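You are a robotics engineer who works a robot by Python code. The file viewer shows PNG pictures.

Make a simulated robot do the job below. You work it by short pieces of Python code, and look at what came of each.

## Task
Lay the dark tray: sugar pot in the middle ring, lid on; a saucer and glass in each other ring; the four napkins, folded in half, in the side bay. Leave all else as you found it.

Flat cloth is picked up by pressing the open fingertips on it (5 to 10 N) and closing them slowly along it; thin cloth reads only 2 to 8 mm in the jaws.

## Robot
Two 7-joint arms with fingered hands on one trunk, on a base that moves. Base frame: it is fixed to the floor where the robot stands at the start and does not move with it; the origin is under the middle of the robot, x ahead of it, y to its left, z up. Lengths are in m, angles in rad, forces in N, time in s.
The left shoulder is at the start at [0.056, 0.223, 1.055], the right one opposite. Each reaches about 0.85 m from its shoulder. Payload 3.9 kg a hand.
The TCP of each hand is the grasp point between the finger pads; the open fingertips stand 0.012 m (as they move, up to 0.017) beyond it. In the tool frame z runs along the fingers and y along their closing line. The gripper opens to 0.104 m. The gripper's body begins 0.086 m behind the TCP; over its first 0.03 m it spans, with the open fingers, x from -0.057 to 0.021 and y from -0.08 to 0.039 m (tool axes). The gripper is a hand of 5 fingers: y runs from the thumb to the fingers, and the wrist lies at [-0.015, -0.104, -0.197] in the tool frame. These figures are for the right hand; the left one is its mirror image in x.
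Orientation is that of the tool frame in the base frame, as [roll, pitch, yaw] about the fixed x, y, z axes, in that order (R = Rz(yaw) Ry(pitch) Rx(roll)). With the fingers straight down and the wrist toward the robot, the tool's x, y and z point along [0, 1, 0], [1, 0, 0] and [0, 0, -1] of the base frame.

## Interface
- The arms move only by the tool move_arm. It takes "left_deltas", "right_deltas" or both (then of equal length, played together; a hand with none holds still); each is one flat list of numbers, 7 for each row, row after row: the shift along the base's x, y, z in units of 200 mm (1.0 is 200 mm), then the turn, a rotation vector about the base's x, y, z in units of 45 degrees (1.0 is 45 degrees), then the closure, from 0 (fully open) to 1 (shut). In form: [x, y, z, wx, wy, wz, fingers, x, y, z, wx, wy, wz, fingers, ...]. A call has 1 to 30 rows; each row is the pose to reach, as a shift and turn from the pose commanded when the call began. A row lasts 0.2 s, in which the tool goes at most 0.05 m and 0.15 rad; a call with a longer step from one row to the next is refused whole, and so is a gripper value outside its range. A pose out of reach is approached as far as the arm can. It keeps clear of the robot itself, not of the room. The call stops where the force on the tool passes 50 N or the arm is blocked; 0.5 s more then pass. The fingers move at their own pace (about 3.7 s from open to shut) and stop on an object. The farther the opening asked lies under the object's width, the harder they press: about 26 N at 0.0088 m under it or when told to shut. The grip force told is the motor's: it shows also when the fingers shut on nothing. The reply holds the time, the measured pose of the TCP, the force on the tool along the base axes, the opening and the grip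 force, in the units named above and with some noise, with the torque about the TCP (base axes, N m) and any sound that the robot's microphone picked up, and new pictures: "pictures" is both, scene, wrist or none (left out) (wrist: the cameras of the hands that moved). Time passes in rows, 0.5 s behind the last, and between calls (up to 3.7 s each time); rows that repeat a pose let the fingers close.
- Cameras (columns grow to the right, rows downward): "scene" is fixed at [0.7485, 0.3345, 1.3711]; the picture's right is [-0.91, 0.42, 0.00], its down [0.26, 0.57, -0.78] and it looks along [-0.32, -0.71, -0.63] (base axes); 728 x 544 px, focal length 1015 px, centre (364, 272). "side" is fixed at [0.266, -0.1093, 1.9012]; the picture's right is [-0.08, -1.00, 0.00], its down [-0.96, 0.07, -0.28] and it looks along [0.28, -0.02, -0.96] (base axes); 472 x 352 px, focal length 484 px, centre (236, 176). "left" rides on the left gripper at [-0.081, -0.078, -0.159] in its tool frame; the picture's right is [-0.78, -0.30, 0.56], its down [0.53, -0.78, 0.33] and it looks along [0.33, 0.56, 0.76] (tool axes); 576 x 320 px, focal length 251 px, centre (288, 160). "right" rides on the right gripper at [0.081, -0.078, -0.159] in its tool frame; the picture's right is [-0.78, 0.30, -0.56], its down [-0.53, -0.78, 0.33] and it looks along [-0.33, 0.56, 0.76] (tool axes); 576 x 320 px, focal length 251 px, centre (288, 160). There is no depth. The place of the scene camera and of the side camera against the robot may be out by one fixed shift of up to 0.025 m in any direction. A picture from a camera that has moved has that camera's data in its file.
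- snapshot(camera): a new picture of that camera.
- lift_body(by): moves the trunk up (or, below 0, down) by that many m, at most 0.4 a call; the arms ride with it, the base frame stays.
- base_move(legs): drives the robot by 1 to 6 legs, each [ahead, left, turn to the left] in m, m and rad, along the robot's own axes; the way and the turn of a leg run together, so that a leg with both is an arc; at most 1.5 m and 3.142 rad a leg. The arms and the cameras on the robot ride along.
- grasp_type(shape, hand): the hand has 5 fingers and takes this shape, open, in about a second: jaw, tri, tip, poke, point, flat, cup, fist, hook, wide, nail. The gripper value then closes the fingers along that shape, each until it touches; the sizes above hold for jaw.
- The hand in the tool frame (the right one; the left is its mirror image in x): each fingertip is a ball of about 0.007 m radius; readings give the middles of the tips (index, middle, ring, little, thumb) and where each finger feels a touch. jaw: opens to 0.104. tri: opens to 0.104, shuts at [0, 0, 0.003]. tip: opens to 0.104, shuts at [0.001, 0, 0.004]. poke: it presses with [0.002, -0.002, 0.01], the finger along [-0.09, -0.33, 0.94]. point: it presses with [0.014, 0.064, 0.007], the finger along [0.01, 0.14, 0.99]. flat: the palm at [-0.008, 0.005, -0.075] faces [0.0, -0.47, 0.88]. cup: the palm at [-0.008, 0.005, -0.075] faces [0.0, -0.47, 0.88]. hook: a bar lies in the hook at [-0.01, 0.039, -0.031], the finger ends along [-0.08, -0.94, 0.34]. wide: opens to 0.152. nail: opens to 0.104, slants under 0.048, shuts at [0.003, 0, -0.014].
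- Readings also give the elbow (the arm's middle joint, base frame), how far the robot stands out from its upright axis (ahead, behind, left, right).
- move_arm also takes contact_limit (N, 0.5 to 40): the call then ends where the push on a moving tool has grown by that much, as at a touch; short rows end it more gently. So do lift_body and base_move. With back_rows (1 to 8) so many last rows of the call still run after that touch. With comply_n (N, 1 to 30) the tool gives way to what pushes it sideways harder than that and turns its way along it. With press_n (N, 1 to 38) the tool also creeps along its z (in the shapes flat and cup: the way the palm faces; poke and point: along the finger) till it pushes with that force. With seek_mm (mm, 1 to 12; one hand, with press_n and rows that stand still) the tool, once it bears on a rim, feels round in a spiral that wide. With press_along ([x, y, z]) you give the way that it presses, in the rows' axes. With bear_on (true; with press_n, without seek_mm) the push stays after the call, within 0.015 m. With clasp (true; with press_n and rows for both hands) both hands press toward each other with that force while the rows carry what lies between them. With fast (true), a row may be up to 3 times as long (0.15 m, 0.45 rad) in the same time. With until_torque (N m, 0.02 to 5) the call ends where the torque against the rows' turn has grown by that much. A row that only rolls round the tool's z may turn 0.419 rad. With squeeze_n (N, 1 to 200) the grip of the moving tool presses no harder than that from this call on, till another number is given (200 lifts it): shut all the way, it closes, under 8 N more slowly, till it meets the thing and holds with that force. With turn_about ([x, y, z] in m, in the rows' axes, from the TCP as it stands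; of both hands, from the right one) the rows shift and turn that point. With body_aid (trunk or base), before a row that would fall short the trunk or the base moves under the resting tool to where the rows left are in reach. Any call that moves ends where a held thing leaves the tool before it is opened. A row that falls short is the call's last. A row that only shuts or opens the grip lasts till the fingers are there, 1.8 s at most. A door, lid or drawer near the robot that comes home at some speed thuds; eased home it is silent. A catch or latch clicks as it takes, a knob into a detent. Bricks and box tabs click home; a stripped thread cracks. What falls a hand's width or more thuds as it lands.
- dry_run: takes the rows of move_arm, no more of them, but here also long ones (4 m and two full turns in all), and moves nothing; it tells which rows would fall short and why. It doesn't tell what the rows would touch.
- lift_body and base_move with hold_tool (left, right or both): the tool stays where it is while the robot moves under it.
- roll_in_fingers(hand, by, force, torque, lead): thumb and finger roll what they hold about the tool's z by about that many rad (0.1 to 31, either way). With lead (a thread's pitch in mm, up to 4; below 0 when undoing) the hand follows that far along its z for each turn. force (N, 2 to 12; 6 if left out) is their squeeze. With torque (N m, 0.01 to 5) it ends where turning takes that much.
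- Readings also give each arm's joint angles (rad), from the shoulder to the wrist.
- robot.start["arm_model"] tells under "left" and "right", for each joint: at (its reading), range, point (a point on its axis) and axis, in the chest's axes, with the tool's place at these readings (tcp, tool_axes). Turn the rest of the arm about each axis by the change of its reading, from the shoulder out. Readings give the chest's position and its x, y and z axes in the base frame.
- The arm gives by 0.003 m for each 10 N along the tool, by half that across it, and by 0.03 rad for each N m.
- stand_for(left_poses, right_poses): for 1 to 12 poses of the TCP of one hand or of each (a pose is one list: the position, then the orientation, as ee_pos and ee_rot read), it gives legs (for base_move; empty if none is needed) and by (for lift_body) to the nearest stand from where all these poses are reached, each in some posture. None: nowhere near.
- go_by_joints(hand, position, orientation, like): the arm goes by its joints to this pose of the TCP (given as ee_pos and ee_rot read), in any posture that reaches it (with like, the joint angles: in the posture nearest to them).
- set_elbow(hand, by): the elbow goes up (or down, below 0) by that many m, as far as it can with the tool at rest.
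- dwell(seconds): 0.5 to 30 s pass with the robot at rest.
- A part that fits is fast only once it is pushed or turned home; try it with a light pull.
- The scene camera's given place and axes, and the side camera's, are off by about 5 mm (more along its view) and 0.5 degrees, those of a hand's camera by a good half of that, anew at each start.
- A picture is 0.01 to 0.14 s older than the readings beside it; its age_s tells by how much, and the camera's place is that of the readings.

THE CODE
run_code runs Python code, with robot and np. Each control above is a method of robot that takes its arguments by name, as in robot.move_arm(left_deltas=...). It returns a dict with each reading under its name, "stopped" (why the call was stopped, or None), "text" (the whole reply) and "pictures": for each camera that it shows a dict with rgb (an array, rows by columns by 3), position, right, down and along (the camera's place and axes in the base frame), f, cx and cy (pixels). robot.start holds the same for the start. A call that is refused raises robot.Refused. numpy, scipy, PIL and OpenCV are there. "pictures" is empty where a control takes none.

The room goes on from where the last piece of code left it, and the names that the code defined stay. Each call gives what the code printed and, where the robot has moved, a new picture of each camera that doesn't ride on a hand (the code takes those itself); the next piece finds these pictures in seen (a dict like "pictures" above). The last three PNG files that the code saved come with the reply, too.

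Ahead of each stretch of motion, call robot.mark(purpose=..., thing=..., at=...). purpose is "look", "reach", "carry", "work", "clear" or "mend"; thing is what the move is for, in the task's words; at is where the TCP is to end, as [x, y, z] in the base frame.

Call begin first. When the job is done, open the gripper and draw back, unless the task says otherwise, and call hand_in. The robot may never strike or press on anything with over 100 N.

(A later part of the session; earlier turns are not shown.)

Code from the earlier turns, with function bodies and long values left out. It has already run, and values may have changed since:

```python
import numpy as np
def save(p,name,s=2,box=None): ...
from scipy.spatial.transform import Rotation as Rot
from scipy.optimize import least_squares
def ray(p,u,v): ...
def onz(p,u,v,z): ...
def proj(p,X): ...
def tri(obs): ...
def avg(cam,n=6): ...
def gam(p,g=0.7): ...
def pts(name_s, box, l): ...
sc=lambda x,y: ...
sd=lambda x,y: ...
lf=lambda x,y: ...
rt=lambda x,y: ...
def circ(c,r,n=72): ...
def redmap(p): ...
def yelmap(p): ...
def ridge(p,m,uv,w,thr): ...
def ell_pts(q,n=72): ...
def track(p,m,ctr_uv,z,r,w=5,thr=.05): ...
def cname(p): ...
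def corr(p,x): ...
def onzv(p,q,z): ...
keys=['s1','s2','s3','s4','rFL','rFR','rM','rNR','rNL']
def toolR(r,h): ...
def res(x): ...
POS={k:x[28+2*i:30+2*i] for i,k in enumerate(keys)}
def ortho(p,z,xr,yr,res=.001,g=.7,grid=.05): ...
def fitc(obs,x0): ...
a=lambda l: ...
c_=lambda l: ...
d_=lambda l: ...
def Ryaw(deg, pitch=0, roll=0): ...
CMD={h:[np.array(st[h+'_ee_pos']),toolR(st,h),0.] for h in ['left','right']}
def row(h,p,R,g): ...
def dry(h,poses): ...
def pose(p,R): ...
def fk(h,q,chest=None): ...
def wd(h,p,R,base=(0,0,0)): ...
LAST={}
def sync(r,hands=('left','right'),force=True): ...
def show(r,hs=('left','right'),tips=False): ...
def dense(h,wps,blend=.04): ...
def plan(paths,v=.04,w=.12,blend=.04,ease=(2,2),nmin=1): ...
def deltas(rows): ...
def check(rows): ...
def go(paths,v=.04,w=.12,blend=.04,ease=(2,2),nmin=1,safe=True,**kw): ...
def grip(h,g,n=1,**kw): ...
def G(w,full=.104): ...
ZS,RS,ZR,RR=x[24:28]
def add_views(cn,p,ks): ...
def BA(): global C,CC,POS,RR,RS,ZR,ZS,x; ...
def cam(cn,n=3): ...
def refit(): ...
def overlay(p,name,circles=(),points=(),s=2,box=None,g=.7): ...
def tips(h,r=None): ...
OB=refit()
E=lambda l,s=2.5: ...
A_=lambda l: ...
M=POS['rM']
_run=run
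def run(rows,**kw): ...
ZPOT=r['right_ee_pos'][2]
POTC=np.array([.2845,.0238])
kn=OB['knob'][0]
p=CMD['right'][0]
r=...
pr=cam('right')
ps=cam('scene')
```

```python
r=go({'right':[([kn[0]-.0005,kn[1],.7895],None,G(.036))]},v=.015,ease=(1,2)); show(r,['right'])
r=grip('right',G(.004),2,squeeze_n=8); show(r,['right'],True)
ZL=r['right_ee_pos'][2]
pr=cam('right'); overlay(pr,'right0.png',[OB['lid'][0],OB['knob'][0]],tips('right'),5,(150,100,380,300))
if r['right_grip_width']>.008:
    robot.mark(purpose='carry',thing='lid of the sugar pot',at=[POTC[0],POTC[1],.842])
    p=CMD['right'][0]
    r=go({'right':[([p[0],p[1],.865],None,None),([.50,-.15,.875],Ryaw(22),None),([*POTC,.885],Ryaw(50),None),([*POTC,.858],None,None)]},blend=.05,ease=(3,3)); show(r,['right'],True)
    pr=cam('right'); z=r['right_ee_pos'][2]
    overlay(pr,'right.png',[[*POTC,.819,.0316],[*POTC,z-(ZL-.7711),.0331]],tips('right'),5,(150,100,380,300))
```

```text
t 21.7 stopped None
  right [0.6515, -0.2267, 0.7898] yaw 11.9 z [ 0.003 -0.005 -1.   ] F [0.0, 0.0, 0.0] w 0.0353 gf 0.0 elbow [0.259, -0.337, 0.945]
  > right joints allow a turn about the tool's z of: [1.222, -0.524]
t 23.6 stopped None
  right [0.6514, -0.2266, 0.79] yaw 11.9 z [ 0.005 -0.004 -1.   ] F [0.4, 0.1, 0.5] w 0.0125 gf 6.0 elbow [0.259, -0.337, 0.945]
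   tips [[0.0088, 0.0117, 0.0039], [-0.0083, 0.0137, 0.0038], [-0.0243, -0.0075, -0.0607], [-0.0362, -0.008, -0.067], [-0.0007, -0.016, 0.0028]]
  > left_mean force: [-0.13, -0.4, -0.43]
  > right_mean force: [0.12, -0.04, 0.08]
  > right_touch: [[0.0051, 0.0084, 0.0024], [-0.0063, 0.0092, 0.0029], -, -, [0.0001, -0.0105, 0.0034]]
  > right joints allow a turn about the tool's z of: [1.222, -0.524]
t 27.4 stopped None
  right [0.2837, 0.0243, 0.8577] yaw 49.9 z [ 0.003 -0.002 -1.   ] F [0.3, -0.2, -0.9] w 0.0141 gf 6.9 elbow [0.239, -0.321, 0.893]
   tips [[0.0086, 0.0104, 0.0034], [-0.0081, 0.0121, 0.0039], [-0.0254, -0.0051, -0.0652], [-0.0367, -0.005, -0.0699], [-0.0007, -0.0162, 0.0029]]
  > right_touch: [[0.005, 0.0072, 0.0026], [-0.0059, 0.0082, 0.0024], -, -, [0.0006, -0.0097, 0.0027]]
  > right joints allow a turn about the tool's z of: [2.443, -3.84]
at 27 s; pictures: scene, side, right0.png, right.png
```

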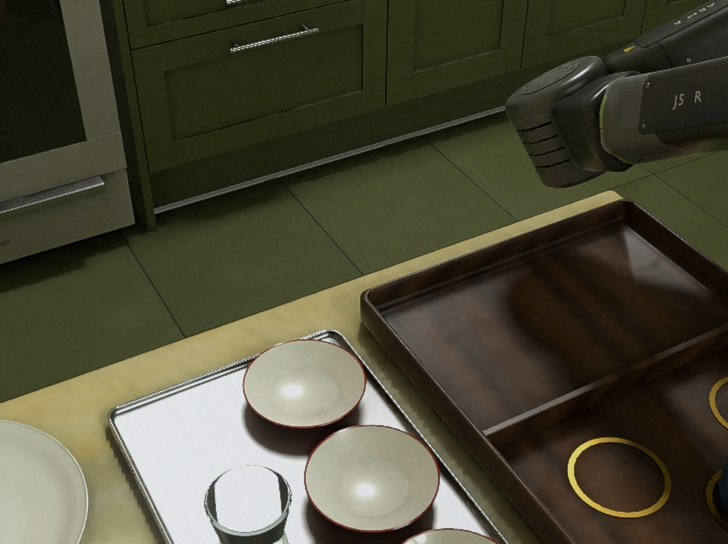

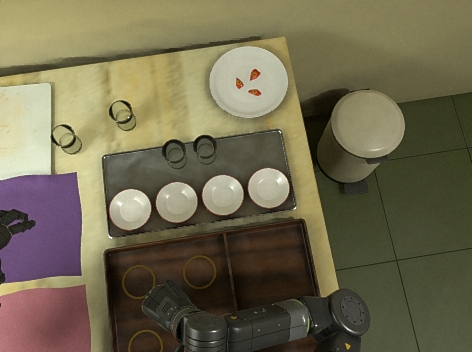

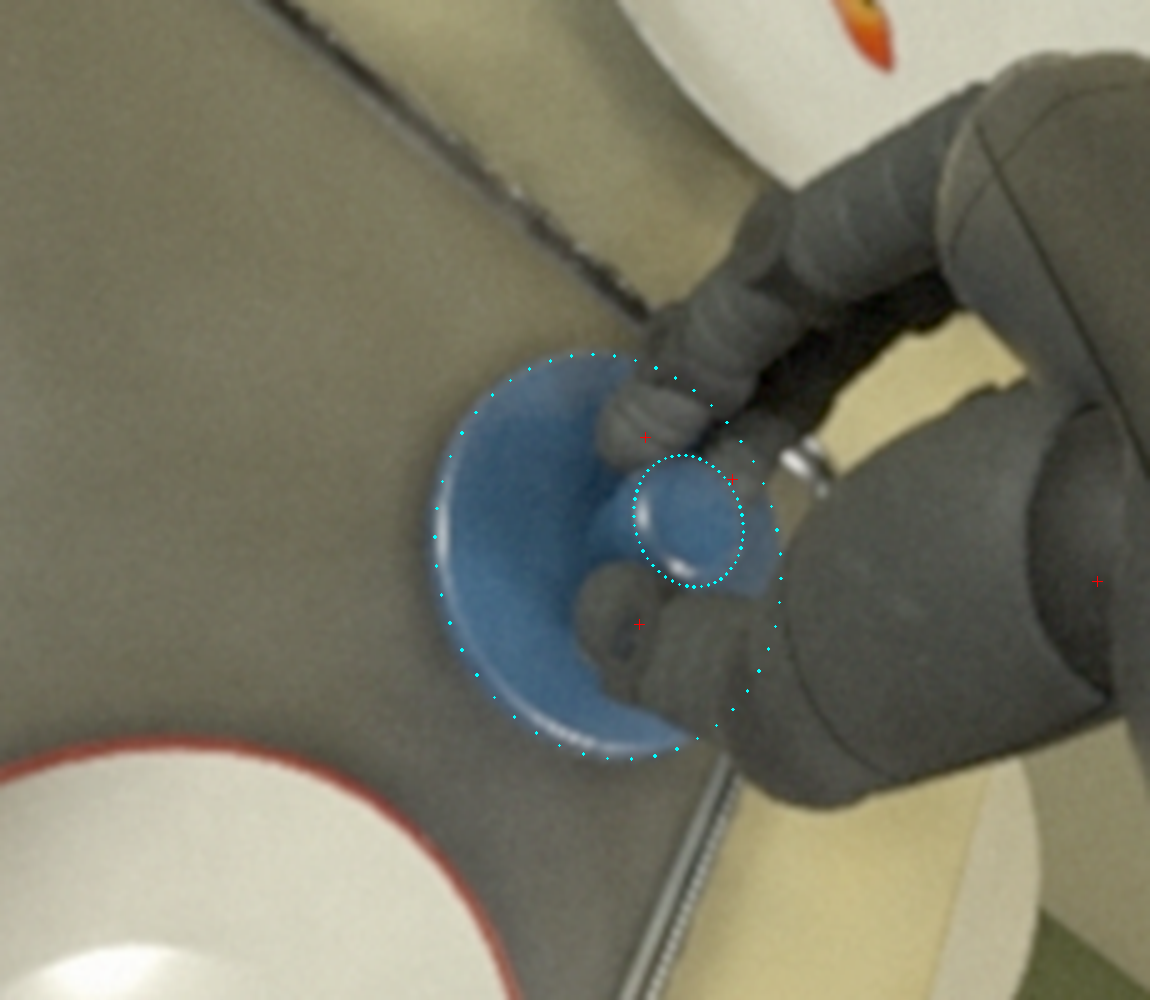

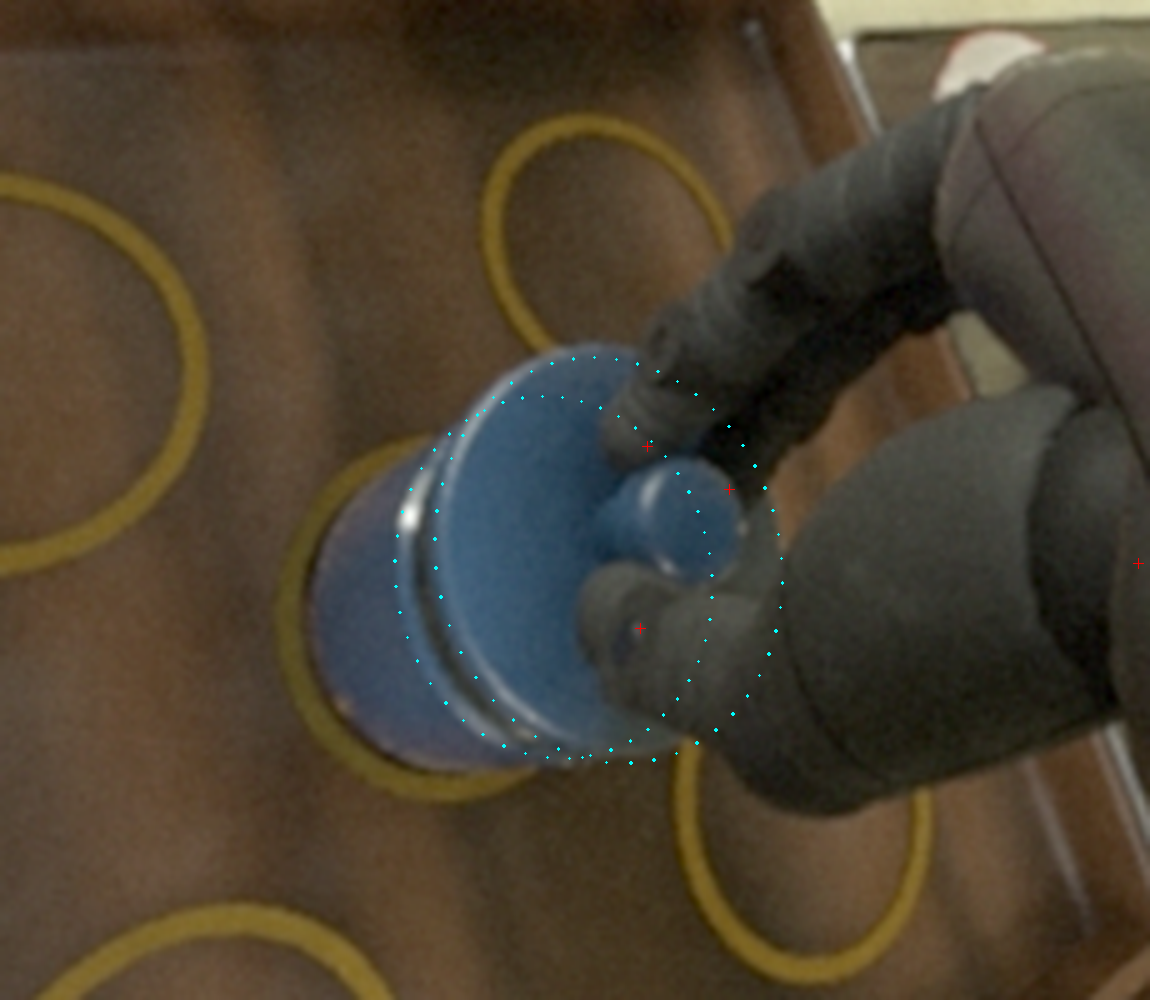

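```python
pr=cam('right',8); save(gam(pr,.55),'z.png',10,(220,160,320,260))
lidpts=np.array(pts(5,(150,100),[(600,343),(540,355),(490,392),(455,450),(437,520),(440,590),(460,660),(500,715),(560,748),(620,757),(670,745),(778,560),(772,510)]))
knpts=np.array(pts(5,(150,100),[(640,510),(655,470),(685,456),(725,475),(744,520),(735,562),(700,583),(660,560)]))
def fitlid(p,lidpts,knpts,c0):
    def f(x):
        R=Rot.from_rotvec([x[3],x[4],0]).as_matrix(); n=R[:,2]; o=[]
        for q,h,rr in [(lidpts,0,.0331),(knpts,.0202,.0101)]:
            c=x[:3]+n*h
            for u,v in q:
                O,d=ray(p,u,v); X=O+d*((c-O)@n)/(d@n); o.append(np.linalg.norm(X-c)-rr)
        o.append((x[2]-c0[2])*.7)
        return np.array(o)
    s=least_squares(f,np.r_[c0,0,0]); return s.x,np.sqrt(np.mean(s.fun**2))
r=LAST['r'];z=r['right_ee_pos'][2]
xl,e=fitlid(pr,lidpts,knpts,[*POTC,z-(ZL-.7711)]); print(xl[:3].round(4),np.degrees(xl[3:]).round(1),e)
print(fitc([(pr,pts(5,(150,100),[(440,440),(412,490),(396,550),(402,630),(440,700),(490,742),(540,758)]))],[*POTC,.819,.0316]))
for u,v in pts(5,(150,100),[(440,440),(412,490),(396,550),(402,630),(440,700),(490,742),(540,758)]): print(np.linalg.norm(onz(pr,u,v,.819)[:2]-POTC).round(4),end=' ')
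print([np.round(onz(cam('side'),0,0,0),2)][:0])
```

```text
[0.2838 0.0252 0.84  ] [1.9 1.4] 0.0006254918767373593
(array([0.1707, 0.0175, 1.0169, 0.    ]), 0.0)
0.032 0.0313 0.0315 0.032 0.032 0.032 0.0318 []
at 27 s; pictures: z.png
```

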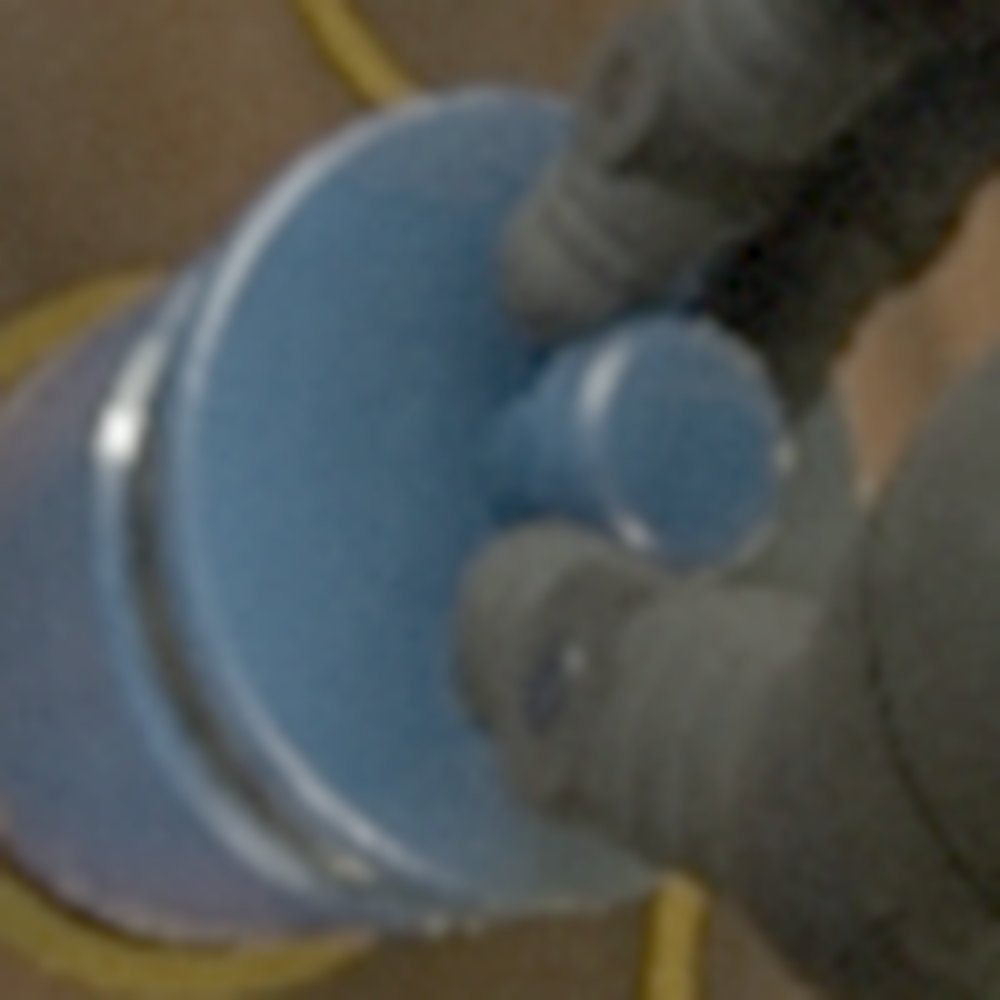

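```python
p=CMD['right'][0].copy(); t=p[:2]+POTC-xl[:2]
r=go({'right':[([*t,.852],None,None),([*t,.833],None,None)]},v=.004,ease=(0,0),blend=.002,contact_limit=3); show(r,['right'])
pr=cam('right',6); overlay(pr,'right.png',[[*POTC,.8225,.0331]],[],8,(210,150,330,270),g=.55)
```

```text
t 29.4 stopped stopped in row 7 (right hand): the force on the tool changed by as much as was asked; the commanded pose now lies on the row's line, as far along as the tool got
  right [0.2851, 0.0227, 0.8392] yaw 49.9 z [ 0.002 -0.001 -1.   ] F [-0.2, -0.5, -1.4] w 0.0137 gf 7.5 elbow [0.23, -0.328, 0.883]
  > right_touch: [[0.0066, 0.0102, 0.0036], [-0.0074, 0.0095, 0.0026], -, -, [0.0017, -0.0097, 0.0019]]
  > right joints allow a turn about the tool's z of: [1.92, -3.84]
  > stopped in row 7 (right hand): the force on the tool changed by as much as was asked; the commanded pose now lies on the row's line, as far along as the tool got
at 29 s; pictures: scene, side, right.png
```

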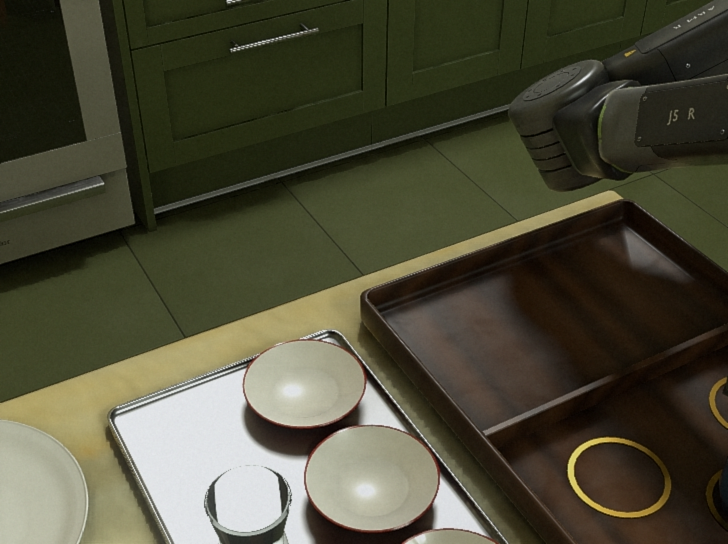

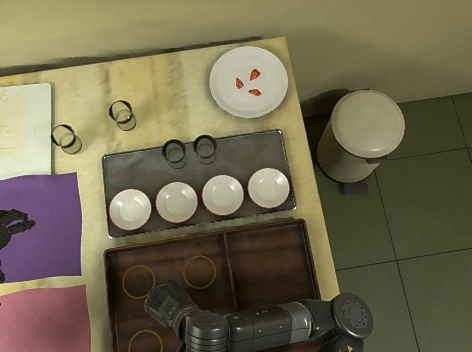

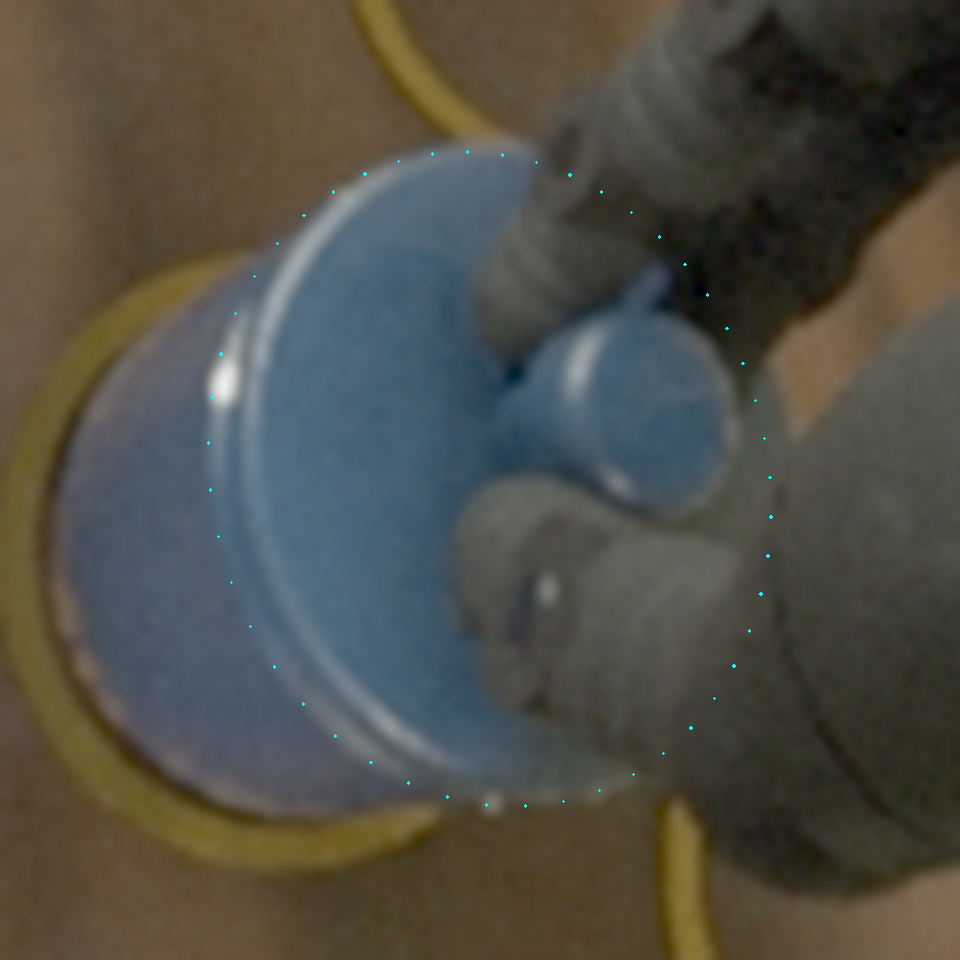

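```python
pr=cam('right',10); save(gam(pr,.55),'z.png',10,(215,155,325,265))
lidpts=np.array(pts(8,(210,150),[(480,140),(400,157),(330,198),(272,270),(243,360),(238,450),(255,560),(300,665),(370,745),(450,792),(530,802),(600,790),(792,450),(772,370)]))
knpts=np.array(pts(8,(210,150),[(565,380),(590,325),(640,308),(700,335),(738,410),(722,480),(665,513),(605,488),(570,430)]))
for zz in [.821,.824,.827]:
    xl,e=fitlid(pr,lidpts,knpts,[*POTC,zz]); print(xl[:3].round(4),np.degrees(xl[3:]).round(1),e)
ps=cam('scene',6); save(gam(ps,.5),'s.png',6,(640,400,728,544))
pl=cam('left',4); overlay(pl,'left.png',[[*POTC,.8225,.0331]],[],2)
```

```text
[0.2868 0.024  0.8239] [-0.4  0.3] 0.0006829151471003813
[0.2858 0.0239 0.8254] [-0.6  0.7] 0.00045359340641176955
[0.2848 0.0238 0.8269] [-0.8  1. ] 0.0003569620215164851
at 29 s; pictures: z.png, s.png, left.png
```

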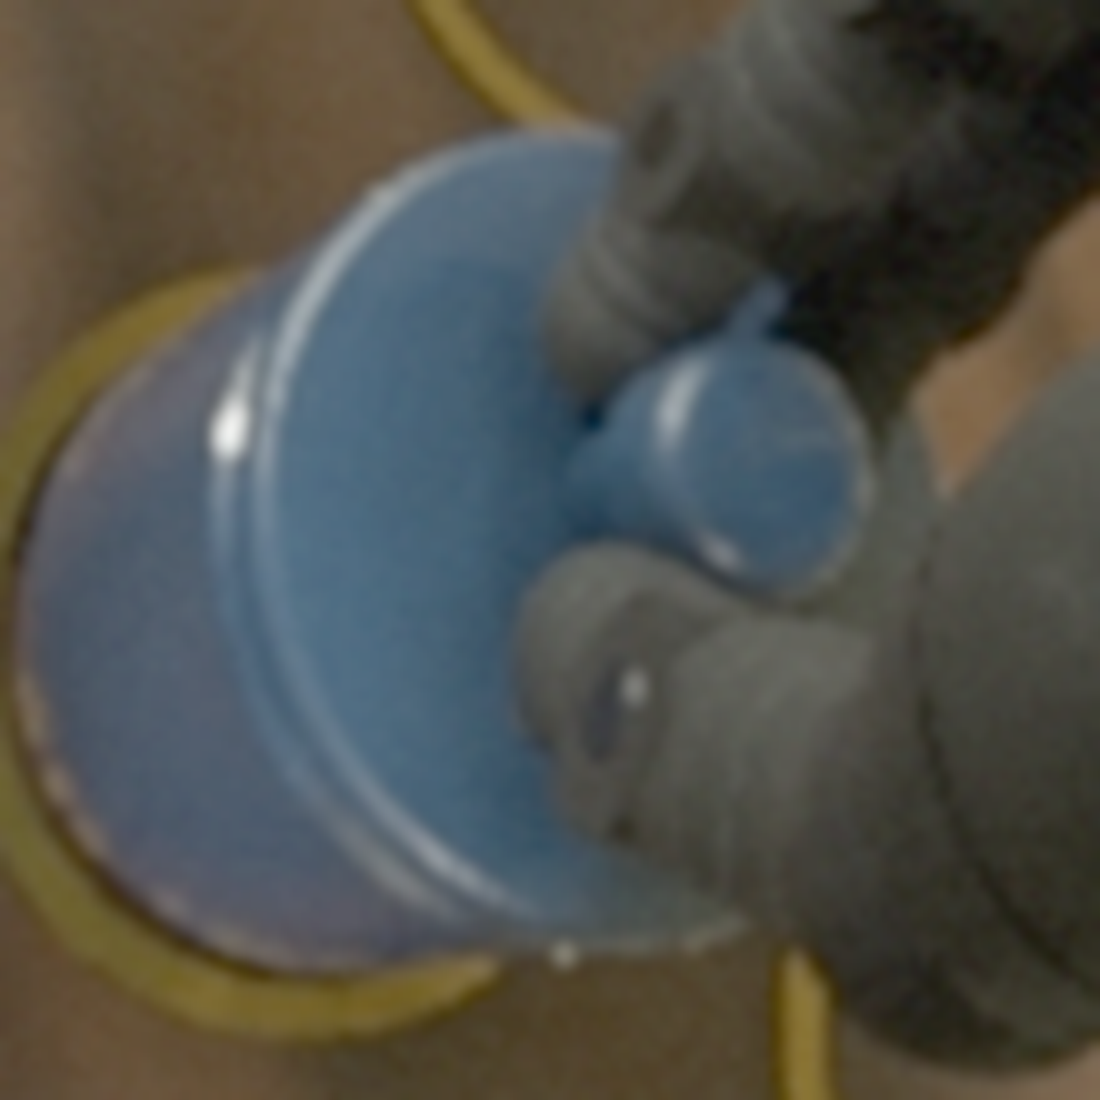

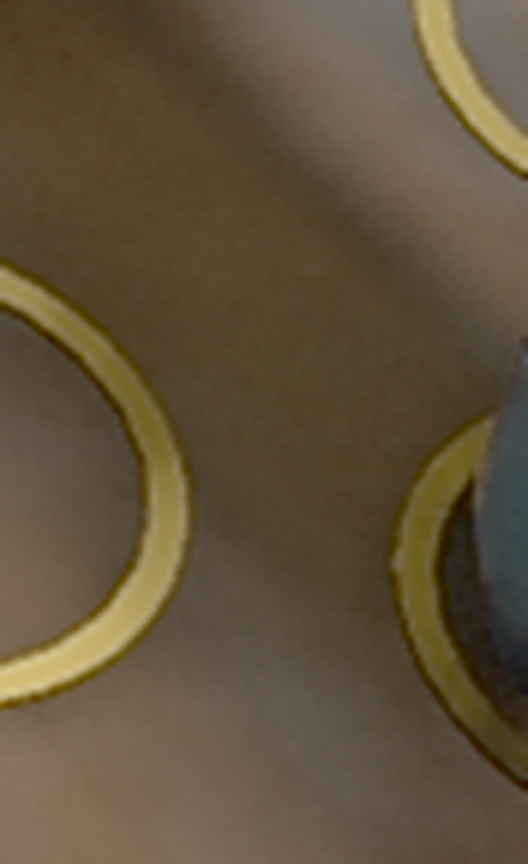

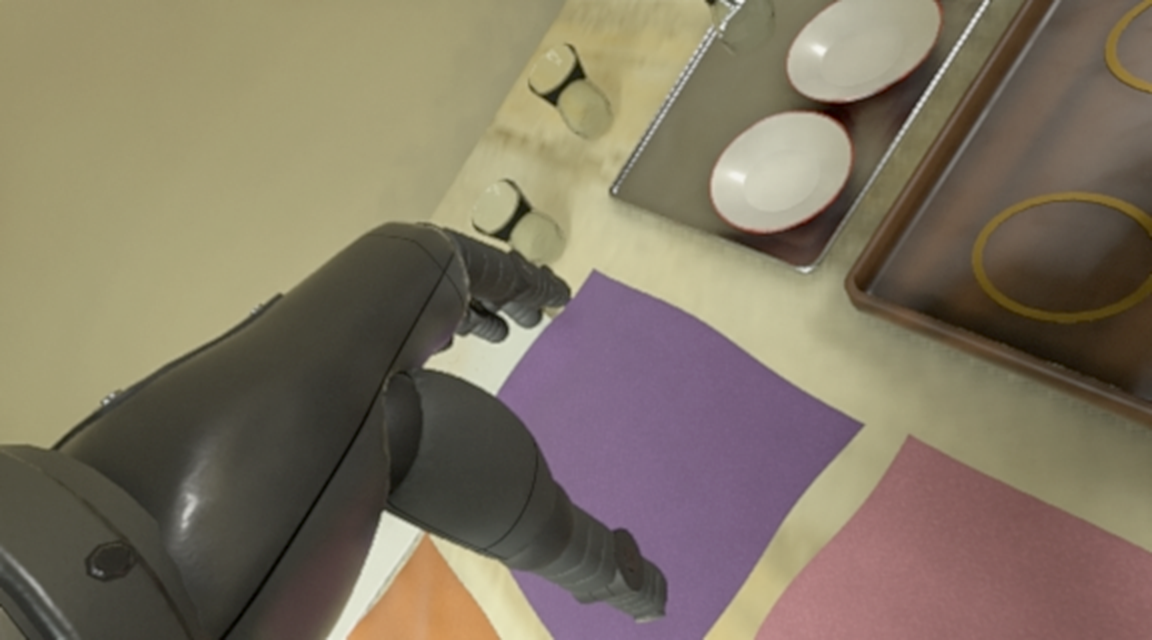

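```python
robot.mark(purpose='work',thing='lid of the sugar pot',at=list(CMD['right'][0]))
r=grip('right',CMD['right'][2],3,press_n=7); show(r,['right'])
robot.mark(purpose='clear',thing='lid of the sugar pot',at=[*POTC,.89])
r=grip('right',G(.036),1); show(r,['right'])
p=CMD['right'][0]
r=go({'right':[([p[0],p[1],.885],None,G(.06))]},ease=(1,1)); show(r,['right'])
pr=cam('right',8); overlay(pr,'right.png',[[*POTC,.825,.0331]],[],8,(190,150,320,280),g=.55)
r=robot.grasp_type(shape='wide',hand='right'); LAST['r']=r; CMD['right'][2]=0; show(r,['right'],True)
```

```text
t 30.6 stopped None
  right [0.2856, 0.023, 0.8361] yaw 49.9 z [ 0.003 -0.    -1.   ] F [-0.8, -1.7, 9.9] w 0.0137 gf 8.3 elbow [0.229, -0.329, 0.881]
  > left_mean force: [-0.19, -0.07, -0.22]
  > right_mean force: [0.21, -0.8, 5.6]
  > right_touch: [[0.0062, 0.0097, 0.003], [-0.0072, 0.0082, 0.0024], -, -, [0.0022, -0.0139, 0.0082]]
  > right joints allow a turn about the tool's z of: [1.92, -3.84]
t 33.3 stopped None
  right [0.286, 0.0229, 0.8366] yaw 49.9 z [ 0.002 -0.001 -1.   ] F [0.2, -0.1, 0.7] w 0.035 gf 0.1 elbow [0.229, -0.329, 0.881]
  > left_mean force: [-0.03, -0.07, -0.15]
  > right_mean force: [0.09, -0.37, 0.95]
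  > right_touch: [[0.0132, 0.0269, 0.0115], -, -, -, -]
  > right joints allow a turn about the tool's z of: [1.92, -3.84]
t 34.8 stopped None
  right [0.2852, 0.0224, 0.8797] yaw 49.9 z [ 0.002 -0.001 -1.   ] F [0.1, 0.3, -0.9] w 0.0593 gf 0.0 elbow [0.248, -0.316, 0.904]
  > right joints allow a turn about the tool's z of: [2.094, -3.84]
t 35.7 stopped None
  right [0.2852, 0.0225, 0.8794] yaw 49.9 z [ 0.002 -0.001 -1.   ] F [0.1, 0.4, -0.8] w 0.1467 gf 0.0 elbow [0.248, -0.316, 0.904]
   tips [[0.0062, 0.0812, -0.013], [-0.0106, 0.0808, -0.0124], [-0.0291, 0.0731, -0.0115], [-0.047, 0.067, -0.0274], [-0.001, -0.0816, -0.0131]]
at 36 s; pictures: scene, side, right.png
```

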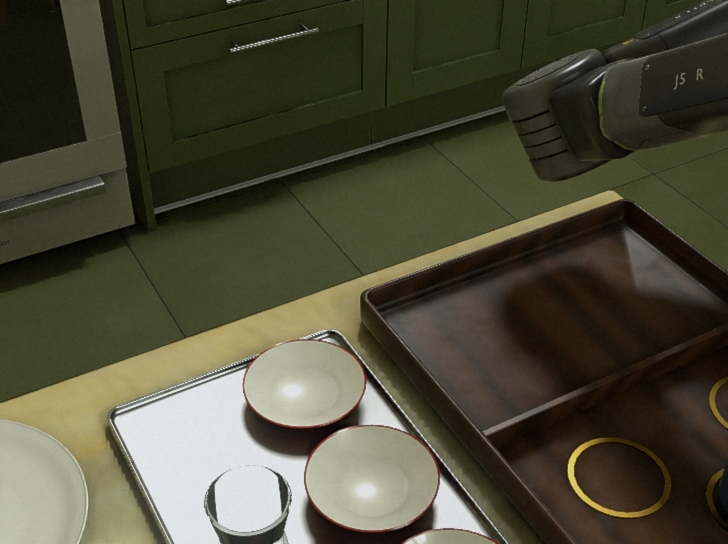

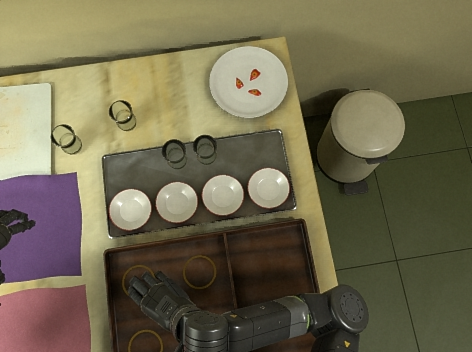

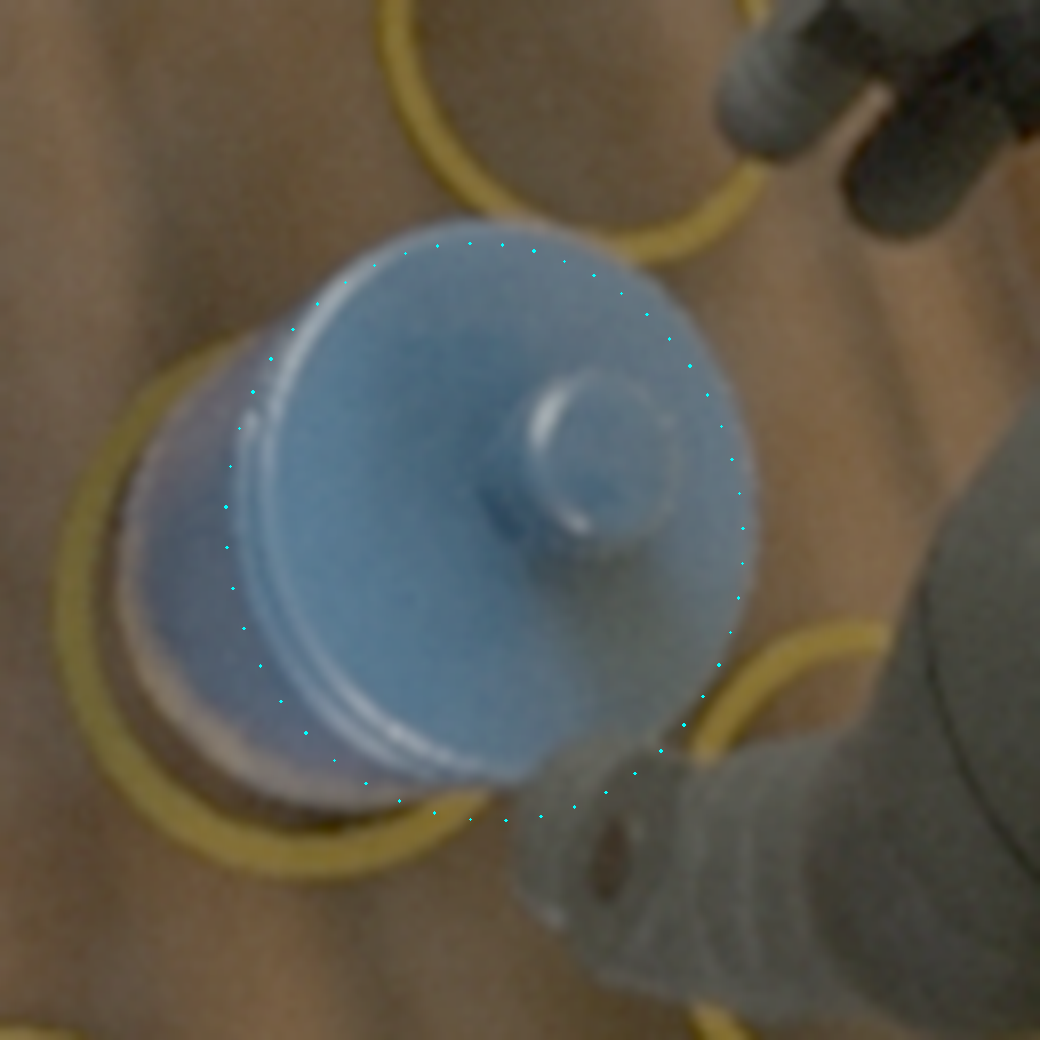

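```python
TY=4.55
def sauc_tcp(h,c,yaw,z):
    R=Ryaw(yaw); s=1 if h=='right' else -1
    return np.r_[np.array(c)+(R@np.array([s*.004,0,0]))[:2],z]
GW=lambda w:1-w/.152
t=sauc_tcp('right',POS['s4'],15,.81)
robot.mark(purpose='reach',thing='saucer',at=[t[0],t[1],.779])
r=go({'right':[([.42,-.10,.885],Ryaw(32),GW(.13)),([t[0],t[1],.86],Ryaw(15),GW(.122)),(t,None,None)]}); show(r,['right'],True)
pr=cam('right'); overlay(pr,'right.png',[[*POS['s4'],ZS,RS],[*POS['s3'],ZS,RS]],tips('right'),3,(100,60,420,320))
ps=cam('scene'); overlay(ps,'scene.png',[[*POS['s4'],ZS,RS]],tips('right'),4,(170,220,450,470))
pd=cam('side',6); overlay(pd,'side.png',[[*POTC,.825,.0331],[*POS['rM'],ZR,RR]],[],10,(130,270,220,350))
```

```text
t 38.8 stopped None
  right [0.5441, -0.2144, 0.8102] yaw 15.3 z [-0.005 -0.003 -1.   ] F [0.1, 0.1, -0.3] w 0.1231 gf 0.0 elbow [0.202, -0.407, 0.913]
   tips [[0.006, 0.0668, -0.0029], [-0.0107, 0.0682, -0.0012], [-0.0273, 0.069, -0.0054], [-0.0434, 0.0667, -0.0252], [0.0003, -0.0682, -0.0037]]
  > right joints allow a turn about the tool's z of: [2.443, -1.571]
at 39 s; pictures: scene, side, right.png, scene.png, side.png
```

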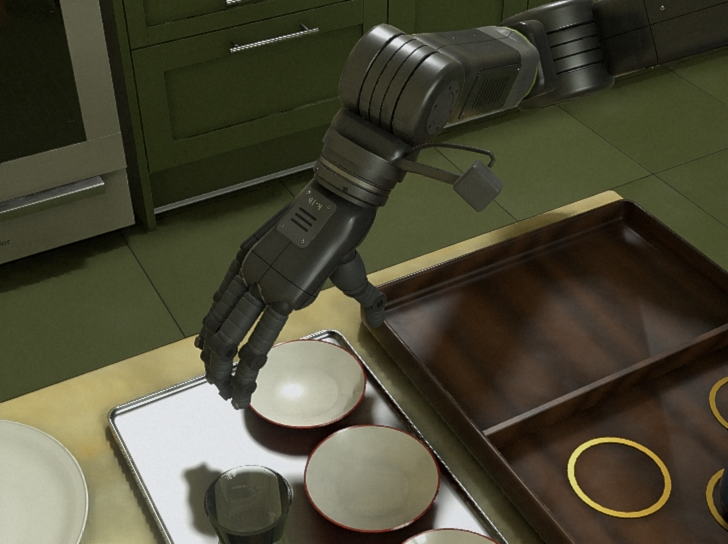

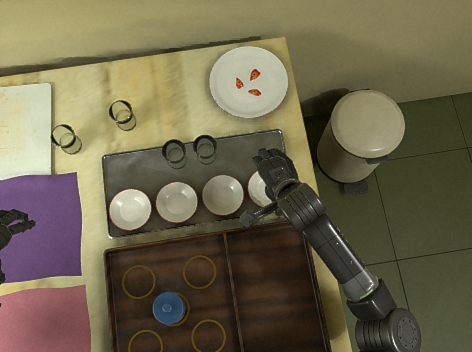

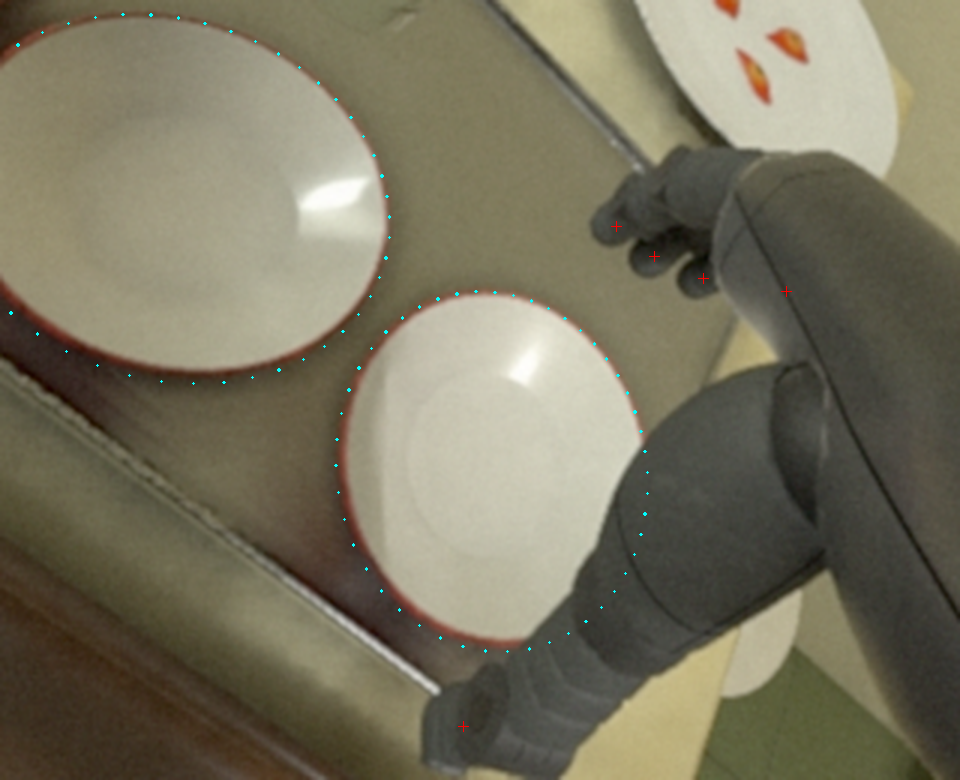

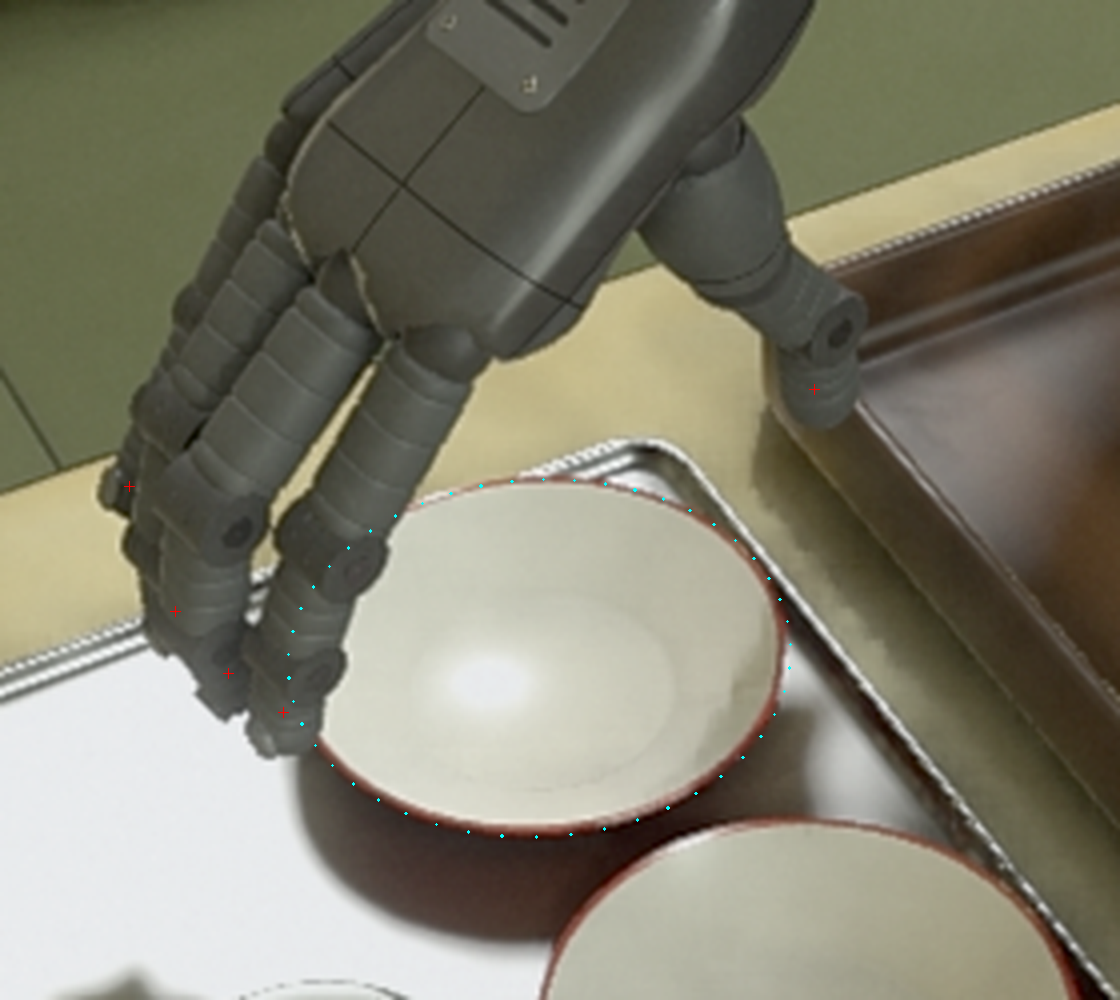

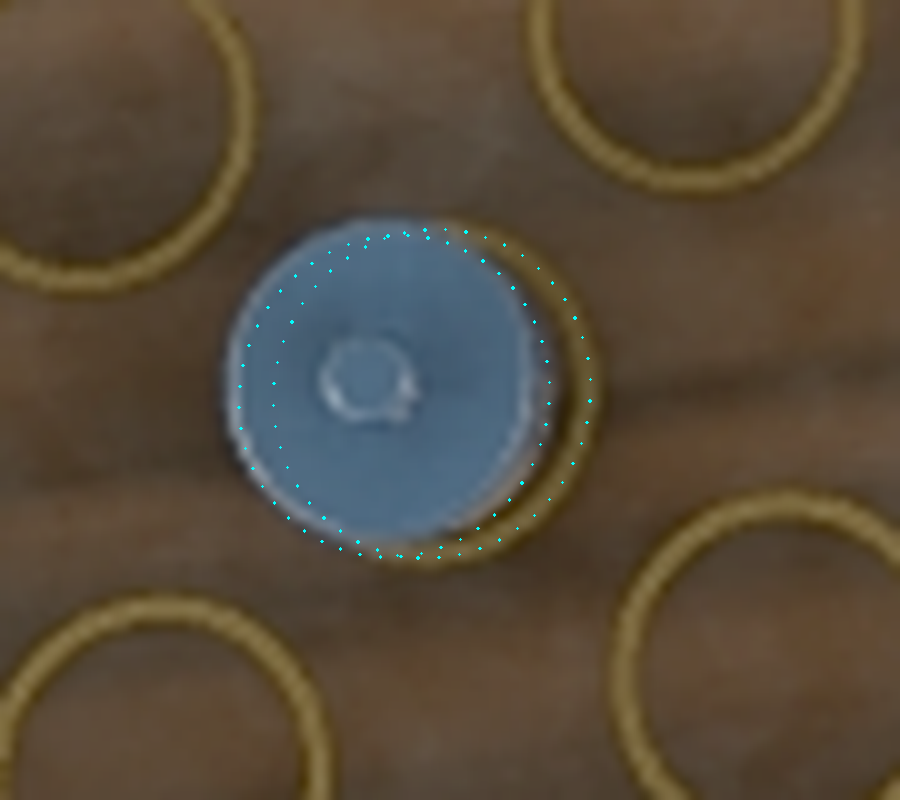

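```python
def sfit(p,k,z0=None):
    q=ridge(p,redmap(p),proj(p,circ([*POS[k],ZS-.002],RS-.0005)),6,.06); return (p,q)
o=[sfit(pr,'s4'),sfit(ps,'s4')]; print([len(q) for _,q in o],fitc(o,[*POS['s4'],ZS,RS]))
o=[sfit(pr,'s3'),sfit(ps,'s3')]; print([len(q) for _,q in o],fitc(o,[*POS['s3'],ZS,RS]))
c4=fitc([sfit(pr,'s4'),sfit(ps,'s4')],[*POS['s4'],ZS,RS])[0]
t=sauc_tcp('right',c4[:2],15,.7795)
r=go({'right':[(t,None,GW(.116))]},v=.012,ease=(1,2)); show(r,['right'],True)
r=grip('right',GW(.085),2,squeeze_n=8); show(r,['right'],True)
pr=cam('right'); overlay(pr,'right.png',[c4],tips('right'),3,(100,60,420,320))
ps=cam('scene'); overlay(ps,'scene.png',[c4],tips('right'),4,(170,220,450,470))
```

```text
[54, 54] (array([ 0.5465, -0.2175,  0.7807,  0.0502]), 0.0005)
[72, 70] (array([ 0.5373, -0.1076,  0.7807,  0.05  ]), 0.0007)
t 40.2 stopped None
  right [0.5457, -0.2134, 0.7793] yaw 15.3 z [-0.005 -0.003 -1.   ] F [-0.2, 0.2, -0.5] w 0.1151 gf 0.0 elbow [0.196, -0.407, 0.903]
   tips [[0.0062, 0.0653, -0.0008], [-0.0108, 0.0651, 0.0004], [-0.0274, 0.0656, -0.0022], [-0.0424, 0.063, -0.0241], [-0.0003, -0.065, -0.0014]]
  > right joints allow a turn about the tool's z of: [2.269, -1.571]
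t 41.6 stopped None
  right [0.5458, -0.2133, 0.7797] yaw 15.3 z [-0.005 -0.003 -1.   ] F [0.0, 0.1, 0.8] w 0.0939 gf 7.8 elbow [0.197, -0.407, 0.903]
   tips [[0.0056, 0.0545, 0.0032], [-0.0118, 0.0549, 0.0035], [-0.027, 0.0518, 0.0006], [-0.0425, 0.0506, -0.015], [0.0007, -0.0535, 0.0028]]
  > left_mean force: [0.06, -0.07, -0.19]
  > right_mean force: [-0.2, 0.12, 0.22]
  > right_touch: [[0.005, 0.049, -0.0019], [-0.01, 0.051, -0.0025], [-0.026, 0.0466, -0.0015], -, [-0.0005, -0.0462, -0.002]]
  > right joints allow a turn about the tool's z of: [2.269, -1.571]
at 42 s; pictures: scene, side, right.png, scene.png
```

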